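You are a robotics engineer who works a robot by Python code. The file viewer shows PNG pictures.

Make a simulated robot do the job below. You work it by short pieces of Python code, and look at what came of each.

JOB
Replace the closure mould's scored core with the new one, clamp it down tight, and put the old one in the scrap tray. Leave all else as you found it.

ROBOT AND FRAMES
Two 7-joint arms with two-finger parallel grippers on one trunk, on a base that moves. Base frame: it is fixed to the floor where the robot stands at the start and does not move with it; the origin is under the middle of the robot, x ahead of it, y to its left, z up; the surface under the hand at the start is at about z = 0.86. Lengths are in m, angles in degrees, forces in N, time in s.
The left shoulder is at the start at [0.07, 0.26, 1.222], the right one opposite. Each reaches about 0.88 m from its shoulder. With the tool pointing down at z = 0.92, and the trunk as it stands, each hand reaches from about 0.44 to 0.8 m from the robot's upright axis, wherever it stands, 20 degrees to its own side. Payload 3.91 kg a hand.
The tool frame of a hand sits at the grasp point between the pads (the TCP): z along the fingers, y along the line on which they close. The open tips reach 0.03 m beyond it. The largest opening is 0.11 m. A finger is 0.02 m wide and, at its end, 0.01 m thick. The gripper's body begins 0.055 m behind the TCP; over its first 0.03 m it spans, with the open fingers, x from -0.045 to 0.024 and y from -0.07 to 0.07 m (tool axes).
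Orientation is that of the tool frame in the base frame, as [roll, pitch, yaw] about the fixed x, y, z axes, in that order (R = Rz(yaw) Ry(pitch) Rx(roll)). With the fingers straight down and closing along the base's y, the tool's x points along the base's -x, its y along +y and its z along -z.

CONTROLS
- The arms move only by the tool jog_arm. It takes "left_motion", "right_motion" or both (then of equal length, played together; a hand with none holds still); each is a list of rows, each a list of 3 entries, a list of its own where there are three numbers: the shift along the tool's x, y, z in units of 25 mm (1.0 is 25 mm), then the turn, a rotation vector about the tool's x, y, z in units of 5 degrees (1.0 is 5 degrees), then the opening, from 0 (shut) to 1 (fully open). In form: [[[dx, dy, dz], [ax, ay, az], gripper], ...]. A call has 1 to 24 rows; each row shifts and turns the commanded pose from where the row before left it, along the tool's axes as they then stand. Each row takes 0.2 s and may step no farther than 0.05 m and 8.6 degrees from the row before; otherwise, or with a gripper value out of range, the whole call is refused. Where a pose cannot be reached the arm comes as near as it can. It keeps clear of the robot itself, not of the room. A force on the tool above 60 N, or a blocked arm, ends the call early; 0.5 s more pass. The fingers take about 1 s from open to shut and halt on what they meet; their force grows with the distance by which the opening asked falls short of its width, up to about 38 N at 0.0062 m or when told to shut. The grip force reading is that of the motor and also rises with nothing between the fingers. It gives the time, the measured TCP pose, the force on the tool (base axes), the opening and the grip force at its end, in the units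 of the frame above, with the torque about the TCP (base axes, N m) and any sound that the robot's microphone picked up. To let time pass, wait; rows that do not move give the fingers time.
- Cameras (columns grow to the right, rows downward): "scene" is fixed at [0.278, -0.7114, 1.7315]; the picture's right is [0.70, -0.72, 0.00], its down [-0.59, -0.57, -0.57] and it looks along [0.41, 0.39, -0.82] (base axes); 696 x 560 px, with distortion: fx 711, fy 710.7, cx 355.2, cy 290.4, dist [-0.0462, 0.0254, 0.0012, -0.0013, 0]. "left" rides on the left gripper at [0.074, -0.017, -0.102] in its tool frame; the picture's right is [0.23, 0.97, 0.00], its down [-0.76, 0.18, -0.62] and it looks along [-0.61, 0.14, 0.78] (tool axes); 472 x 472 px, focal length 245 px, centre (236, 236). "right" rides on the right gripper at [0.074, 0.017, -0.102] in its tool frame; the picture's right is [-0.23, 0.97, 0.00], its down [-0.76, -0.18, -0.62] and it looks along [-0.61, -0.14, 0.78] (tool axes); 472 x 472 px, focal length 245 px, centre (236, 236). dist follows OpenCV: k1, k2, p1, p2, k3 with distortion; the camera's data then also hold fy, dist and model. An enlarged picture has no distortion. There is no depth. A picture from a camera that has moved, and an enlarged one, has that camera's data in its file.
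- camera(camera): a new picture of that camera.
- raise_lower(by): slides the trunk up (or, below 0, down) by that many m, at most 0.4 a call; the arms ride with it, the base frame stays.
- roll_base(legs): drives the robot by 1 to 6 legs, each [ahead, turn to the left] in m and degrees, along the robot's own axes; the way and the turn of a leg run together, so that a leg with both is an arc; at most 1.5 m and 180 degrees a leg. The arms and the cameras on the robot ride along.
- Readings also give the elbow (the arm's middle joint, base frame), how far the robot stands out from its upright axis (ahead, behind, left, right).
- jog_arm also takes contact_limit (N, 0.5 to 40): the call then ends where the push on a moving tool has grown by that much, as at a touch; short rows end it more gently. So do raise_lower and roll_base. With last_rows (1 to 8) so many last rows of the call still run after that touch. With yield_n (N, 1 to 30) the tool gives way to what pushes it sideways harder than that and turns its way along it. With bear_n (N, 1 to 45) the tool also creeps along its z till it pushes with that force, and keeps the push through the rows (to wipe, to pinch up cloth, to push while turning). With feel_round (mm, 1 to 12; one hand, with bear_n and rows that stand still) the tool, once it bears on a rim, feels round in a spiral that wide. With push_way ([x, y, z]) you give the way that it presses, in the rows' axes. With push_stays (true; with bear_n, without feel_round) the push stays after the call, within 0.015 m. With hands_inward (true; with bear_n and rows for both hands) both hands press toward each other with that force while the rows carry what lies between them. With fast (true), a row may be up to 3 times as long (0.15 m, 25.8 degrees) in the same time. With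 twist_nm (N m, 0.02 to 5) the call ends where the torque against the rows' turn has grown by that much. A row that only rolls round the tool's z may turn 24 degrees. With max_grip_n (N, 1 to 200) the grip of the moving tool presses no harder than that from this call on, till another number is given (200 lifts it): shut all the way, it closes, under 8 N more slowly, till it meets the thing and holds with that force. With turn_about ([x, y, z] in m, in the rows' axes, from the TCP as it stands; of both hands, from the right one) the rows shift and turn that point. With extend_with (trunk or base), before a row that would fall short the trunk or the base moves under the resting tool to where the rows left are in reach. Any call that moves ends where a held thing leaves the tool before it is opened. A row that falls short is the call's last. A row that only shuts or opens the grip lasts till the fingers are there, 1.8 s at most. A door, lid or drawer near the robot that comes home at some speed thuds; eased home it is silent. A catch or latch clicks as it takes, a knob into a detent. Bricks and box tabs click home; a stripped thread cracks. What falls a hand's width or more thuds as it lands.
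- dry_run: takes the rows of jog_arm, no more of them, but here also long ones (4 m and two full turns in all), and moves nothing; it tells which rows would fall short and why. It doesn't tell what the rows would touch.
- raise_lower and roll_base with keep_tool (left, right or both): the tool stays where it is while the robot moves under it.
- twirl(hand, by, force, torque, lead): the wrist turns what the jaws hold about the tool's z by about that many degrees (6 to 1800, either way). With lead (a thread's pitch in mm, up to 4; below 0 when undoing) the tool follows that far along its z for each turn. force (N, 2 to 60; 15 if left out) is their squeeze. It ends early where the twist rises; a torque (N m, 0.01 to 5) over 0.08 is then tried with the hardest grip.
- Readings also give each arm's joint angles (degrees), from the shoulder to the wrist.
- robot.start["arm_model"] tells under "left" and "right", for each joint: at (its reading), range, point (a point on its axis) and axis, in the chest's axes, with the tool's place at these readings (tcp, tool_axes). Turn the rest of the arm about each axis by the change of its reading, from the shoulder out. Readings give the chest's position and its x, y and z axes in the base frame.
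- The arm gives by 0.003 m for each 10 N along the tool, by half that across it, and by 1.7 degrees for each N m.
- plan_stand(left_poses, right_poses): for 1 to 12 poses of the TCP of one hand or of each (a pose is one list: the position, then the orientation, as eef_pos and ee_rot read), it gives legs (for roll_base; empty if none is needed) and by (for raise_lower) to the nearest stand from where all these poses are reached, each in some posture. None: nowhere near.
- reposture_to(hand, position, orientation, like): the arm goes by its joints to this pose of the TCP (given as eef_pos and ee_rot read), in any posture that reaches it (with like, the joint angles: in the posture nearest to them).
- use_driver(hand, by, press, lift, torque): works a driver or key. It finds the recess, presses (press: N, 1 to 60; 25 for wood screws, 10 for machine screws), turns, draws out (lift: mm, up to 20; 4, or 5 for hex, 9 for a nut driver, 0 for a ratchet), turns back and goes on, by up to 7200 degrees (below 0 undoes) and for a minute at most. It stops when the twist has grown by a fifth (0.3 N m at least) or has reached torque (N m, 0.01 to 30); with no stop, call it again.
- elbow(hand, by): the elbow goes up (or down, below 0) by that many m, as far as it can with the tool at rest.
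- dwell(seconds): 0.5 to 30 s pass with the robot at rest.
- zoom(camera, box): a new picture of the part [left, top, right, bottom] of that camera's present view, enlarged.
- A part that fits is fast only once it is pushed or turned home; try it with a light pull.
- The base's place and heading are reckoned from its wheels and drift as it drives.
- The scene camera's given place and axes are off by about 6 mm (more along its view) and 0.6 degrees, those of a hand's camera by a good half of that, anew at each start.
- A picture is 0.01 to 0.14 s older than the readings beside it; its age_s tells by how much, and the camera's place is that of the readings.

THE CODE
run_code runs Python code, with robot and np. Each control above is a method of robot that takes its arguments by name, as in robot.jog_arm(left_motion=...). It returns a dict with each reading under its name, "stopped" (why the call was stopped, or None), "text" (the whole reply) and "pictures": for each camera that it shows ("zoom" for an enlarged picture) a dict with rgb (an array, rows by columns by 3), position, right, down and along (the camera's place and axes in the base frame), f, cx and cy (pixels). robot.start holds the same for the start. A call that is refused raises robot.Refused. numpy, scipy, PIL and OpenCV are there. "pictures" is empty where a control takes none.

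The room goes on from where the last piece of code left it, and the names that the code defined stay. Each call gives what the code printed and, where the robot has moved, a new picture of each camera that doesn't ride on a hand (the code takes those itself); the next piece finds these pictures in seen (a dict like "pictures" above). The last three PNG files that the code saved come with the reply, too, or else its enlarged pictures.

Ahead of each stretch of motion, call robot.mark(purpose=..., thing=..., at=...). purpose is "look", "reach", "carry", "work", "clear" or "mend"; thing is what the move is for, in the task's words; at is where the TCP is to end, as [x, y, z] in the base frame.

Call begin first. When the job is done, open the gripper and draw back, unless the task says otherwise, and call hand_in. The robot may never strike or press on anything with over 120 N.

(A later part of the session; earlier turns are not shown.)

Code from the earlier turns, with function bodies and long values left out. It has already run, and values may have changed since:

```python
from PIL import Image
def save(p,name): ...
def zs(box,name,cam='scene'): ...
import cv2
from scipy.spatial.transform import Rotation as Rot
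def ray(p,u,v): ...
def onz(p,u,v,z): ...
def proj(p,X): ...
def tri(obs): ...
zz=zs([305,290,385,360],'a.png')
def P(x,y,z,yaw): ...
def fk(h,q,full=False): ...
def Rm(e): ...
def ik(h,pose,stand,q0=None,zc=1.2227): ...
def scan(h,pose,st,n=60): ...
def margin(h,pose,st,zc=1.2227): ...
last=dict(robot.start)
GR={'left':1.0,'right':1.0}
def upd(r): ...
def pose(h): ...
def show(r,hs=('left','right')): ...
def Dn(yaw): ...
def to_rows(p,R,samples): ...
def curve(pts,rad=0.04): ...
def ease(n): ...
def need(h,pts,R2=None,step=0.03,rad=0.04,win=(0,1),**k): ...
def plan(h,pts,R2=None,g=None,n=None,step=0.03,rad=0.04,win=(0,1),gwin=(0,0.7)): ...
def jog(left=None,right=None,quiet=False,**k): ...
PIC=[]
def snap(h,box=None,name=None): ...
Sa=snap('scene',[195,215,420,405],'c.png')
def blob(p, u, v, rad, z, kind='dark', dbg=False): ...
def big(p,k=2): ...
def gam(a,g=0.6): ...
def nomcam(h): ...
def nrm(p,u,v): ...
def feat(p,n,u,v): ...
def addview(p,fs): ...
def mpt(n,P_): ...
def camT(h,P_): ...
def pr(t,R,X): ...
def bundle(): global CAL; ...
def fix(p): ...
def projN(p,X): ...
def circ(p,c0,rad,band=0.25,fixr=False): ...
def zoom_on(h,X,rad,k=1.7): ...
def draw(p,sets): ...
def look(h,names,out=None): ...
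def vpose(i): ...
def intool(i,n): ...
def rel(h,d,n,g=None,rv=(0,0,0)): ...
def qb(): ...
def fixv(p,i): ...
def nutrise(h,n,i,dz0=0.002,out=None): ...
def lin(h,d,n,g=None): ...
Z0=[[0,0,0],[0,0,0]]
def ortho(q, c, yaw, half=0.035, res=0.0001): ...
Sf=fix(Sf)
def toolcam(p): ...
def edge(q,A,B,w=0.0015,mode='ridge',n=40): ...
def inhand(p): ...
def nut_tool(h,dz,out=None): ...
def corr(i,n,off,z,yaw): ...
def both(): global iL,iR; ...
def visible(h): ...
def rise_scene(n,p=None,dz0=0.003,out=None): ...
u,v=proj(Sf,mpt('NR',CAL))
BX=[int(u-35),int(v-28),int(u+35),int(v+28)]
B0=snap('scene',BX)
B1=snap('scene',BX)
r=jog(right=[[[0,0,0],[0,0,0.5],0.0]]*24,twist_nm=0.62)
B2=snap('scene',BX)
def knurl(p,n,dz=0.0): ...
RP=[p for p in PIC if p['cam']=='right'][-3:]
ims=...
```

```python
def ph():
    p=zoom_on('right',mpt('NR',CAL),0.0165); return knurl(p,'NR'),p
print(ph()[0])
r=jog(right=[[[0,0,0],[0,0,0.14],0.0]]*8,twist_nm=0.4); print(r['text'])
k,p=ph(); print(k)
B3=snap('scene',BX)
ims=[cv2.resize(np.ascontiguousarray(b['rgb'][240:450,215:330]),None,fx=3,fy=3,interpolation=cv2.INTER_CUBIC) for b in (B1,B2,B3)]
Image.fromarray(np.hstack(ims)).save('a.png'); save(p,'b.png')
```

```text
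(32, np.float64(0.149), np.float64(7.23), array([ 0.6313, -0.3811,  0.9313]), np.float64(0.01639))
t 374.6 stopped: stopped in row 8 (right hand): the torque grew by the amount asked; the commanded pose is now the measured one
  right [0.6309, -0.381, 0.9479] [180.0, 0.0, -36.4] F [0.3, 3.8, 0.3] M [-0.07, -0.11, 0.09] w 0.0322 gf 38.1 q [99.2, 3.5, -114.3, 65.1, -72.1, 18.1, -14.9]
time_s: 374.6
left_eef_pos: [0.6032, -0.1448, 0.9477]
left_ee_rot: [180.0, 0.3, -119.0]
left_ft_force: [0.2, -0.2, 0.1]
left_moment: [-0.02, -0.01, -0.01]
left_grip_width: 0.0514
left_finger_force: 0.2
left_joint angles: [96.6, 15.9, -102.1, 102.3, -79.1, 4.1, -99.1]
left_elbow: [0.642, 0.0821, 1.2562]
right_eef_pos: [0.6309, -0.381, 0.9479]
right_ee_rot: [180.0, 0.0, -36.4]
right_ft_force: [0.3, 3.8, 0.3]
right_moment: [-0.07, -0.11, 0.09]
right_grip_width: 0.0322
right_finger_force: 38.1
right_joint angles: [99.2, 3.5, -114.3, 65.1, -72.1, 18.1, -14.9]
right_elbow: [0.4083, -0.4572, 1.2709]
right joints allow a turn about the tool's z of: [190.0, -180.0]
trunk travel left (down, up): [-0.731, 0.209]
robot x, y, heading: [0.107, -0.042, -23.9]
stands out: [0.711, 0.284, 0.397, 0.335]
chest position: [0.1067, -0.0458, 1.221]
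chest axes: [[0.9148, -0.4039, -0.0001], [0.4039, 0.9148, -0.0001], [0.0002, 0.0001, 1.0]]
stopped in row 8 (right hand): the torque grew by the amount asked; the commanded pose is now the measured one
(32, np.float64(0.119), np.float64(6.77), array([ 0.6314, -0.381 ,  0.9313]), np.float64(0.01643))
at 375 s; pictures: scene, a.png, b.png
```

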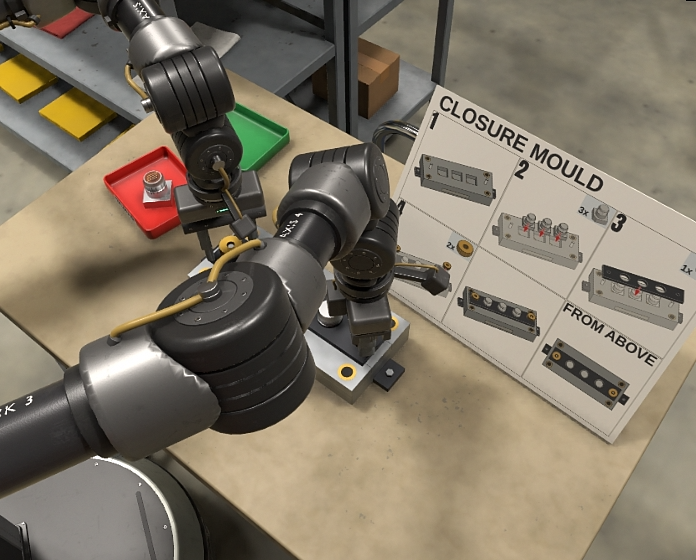

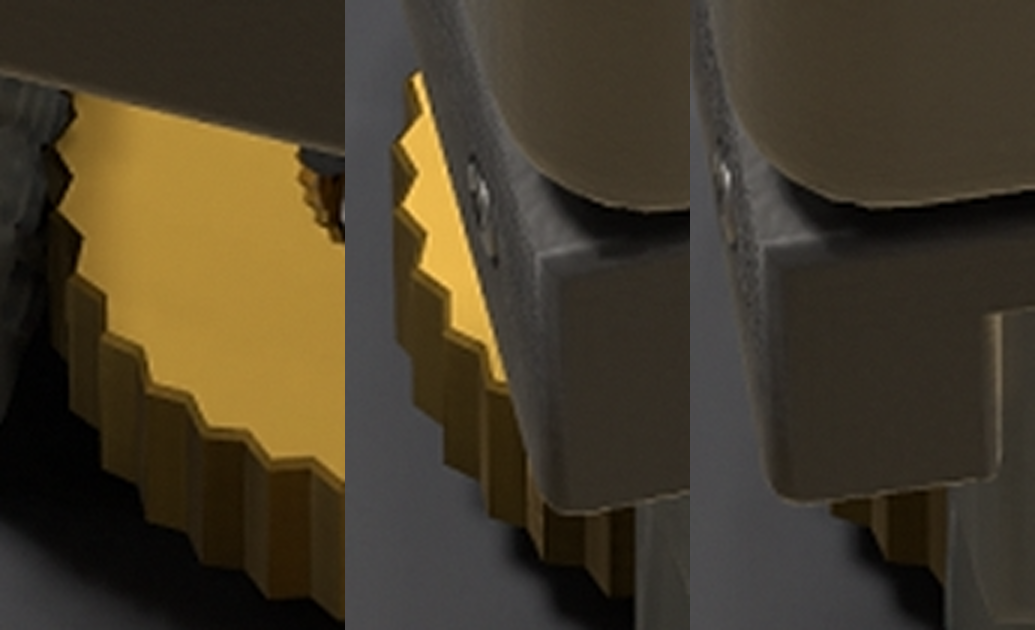

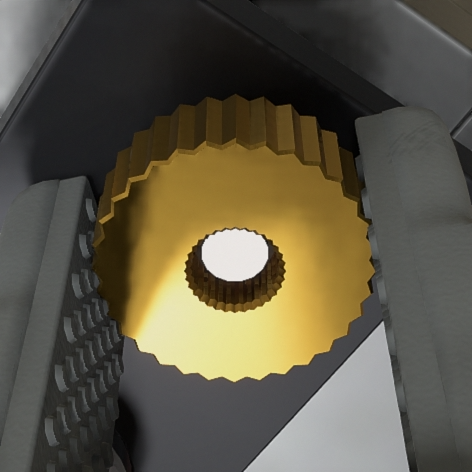

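```python
robot.mark(purpose='clear',thing='clamp nuts',at=[0.50,-0.60,1.06])
jog(right=[Z0+[0.46]])
pl,_=pose('left'); prr,_=pose('right')
lp=[pl+[0,0,0.08],[0.52,-0.03,1.08]]; rp=[prr+[0,0,0.08],[0.48,-0.62,1.06]]
n=13
rl=plan('left',lp,None,g=1.0,n=n,gwin=(0.35,1)); rr=plan('right',rp,Dn(-70),g=1.0,n=n,win=(0.2,1),gwin=(0.25,1))
d=robot.dry_run(left_motion=rl,right_motion=rr)['text']; print(d)
if 'every row' in d: jog(left=rl,right=rr)
Fin=snap('scene',[195,215,420,405],'a.png'); snap('scene',[95,90,300,245],'b.png')
rise_scene('NR',None,0.0); rise_scene('NL',None,0.0)
for n_ in ('CL','CM','CR'):
    X=mpt(n_,CAL); u,v=proj(Sf,X); q=fix(snap('scene',[int(u-35),int(v-28),int(u+35),int(v+28)])); print(n_,circ(q,X,0.014)[0]-X)
Image.fromarray(np.abs(Fin['rgb'].astype(int)-Sa['rgb']).clip(0,255).astype(np.uint8)).save('c.png')
```

```text
t 375.4 stopped: None
  right [0.6296, -0.3841, 0.9485] [179.9, 0.0, -36.4] F [-0.9, -1.1, -0.4] M [-0.04, 0.01, 0.0] w 0.0504 gf 0.2 q [99.2, 3.6, -114.3, 65.3, -72.1, 18.0, -14.9]
every row is in reach
t 378.5 stopped: None
  left [0.5208, -0.0306, 1.0783] [-179.8, 0.4, -119.0] F [-0.8, -0.4, 0.5] M [0.0, -0.02, 0.0] w 0.1101 gf 0.2 q [123.9, 28.6, -104.9, 138.0, -69.5, 21.1, -76.0]
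  right [0.481, -0.6186, 1.0592] [-179.8, -0.1, -69.7] F [0.1, -0.3, 1.5] M [0.03, -0.06, -0.01] w 0.11 gf 0.1 q [118.8, 37.5, -124.0, 85.7, -76.1, 23.4, 0.2]
NR rise [ 0.0023 -0.0025  0.0001] r 0.01756
NL rise [-0.0001  0.     -0.0001] r 0.0165
CL [0.0002 0.0003 0.    ]
CM [0.0003 0.0005 0.    ]
CR [0.0002 0.0005 0.    ]
at 379 s; pictures: scene, a.png, b.png, c.png
```

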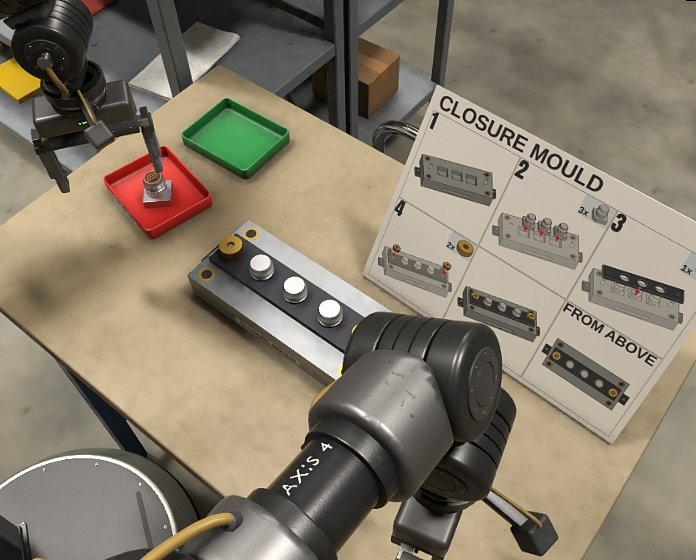

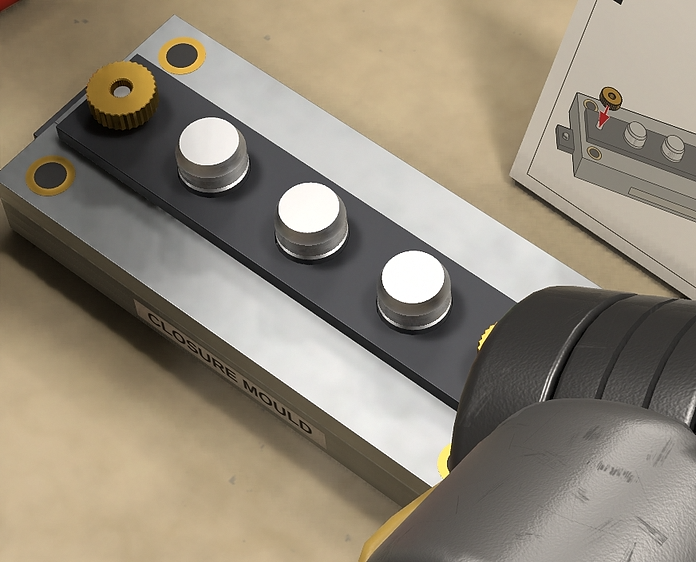

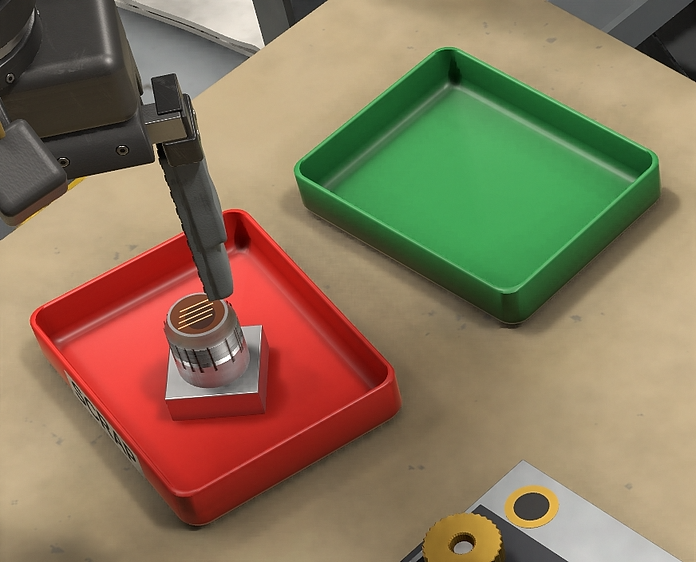

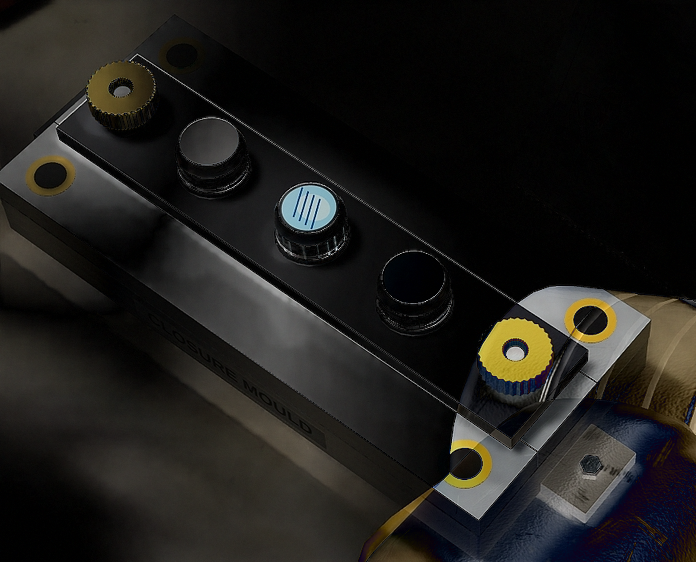

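```python
snap('right',None,'a.png'); print(visible('right'))
p=zoom_on('right',mpt('NR',CAL),0.04); save(p,'b.png'); print(knurl(p,'NR'))
B4=snap('scene',BX)
ims=[cv2.resize(np.ascontiguousarray(b['rgb'][180:390,215:330]),None,fx=3,fy=3,interpolation=cv2.INTER_CUBIC) for b in (B1,B2,B4)]
Image.fromarray(np.hstack(ims)).save('c.png')
```

```text
{'FL': array([176., 354.]), 'BL': array([133., 353.]), 'FR': array([153., 275.]), 'BR': array([ 92., 274.]), 'CL': array([143., 353.]), 'CR': array([126., 317.]), 'CM': array([136., 337.])}
(24, np.float64(0.086), np.float64(5.25), array([ 0.6333, -0.3875,  0.9313]), np.float64(0.01574))
at 379 s; pictures: a.png, b.png, c.png
```

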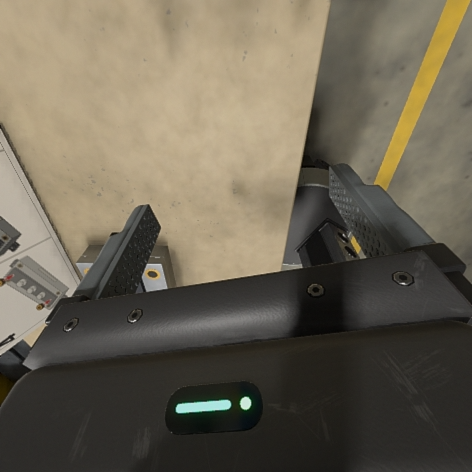

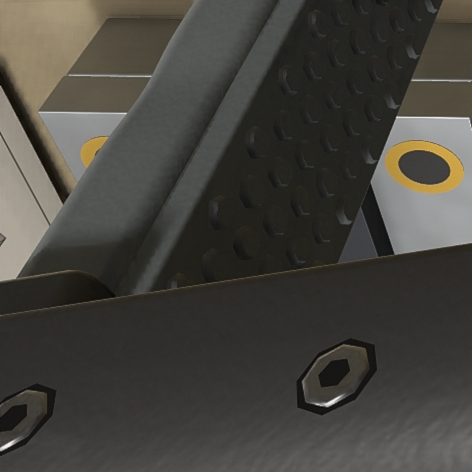

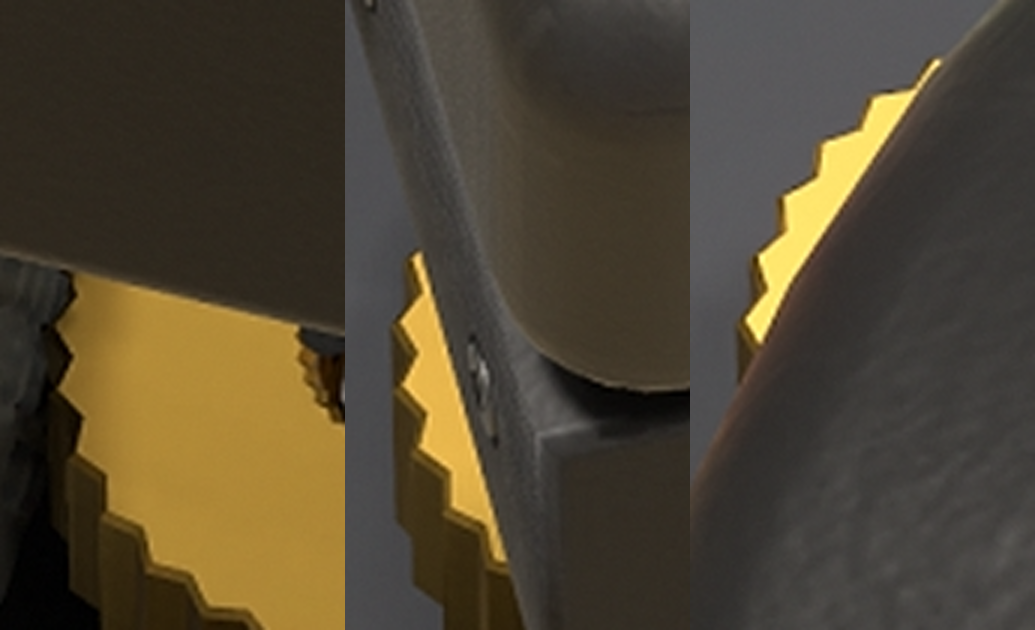

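Request:
hand_in()

```text
Handed in.
```

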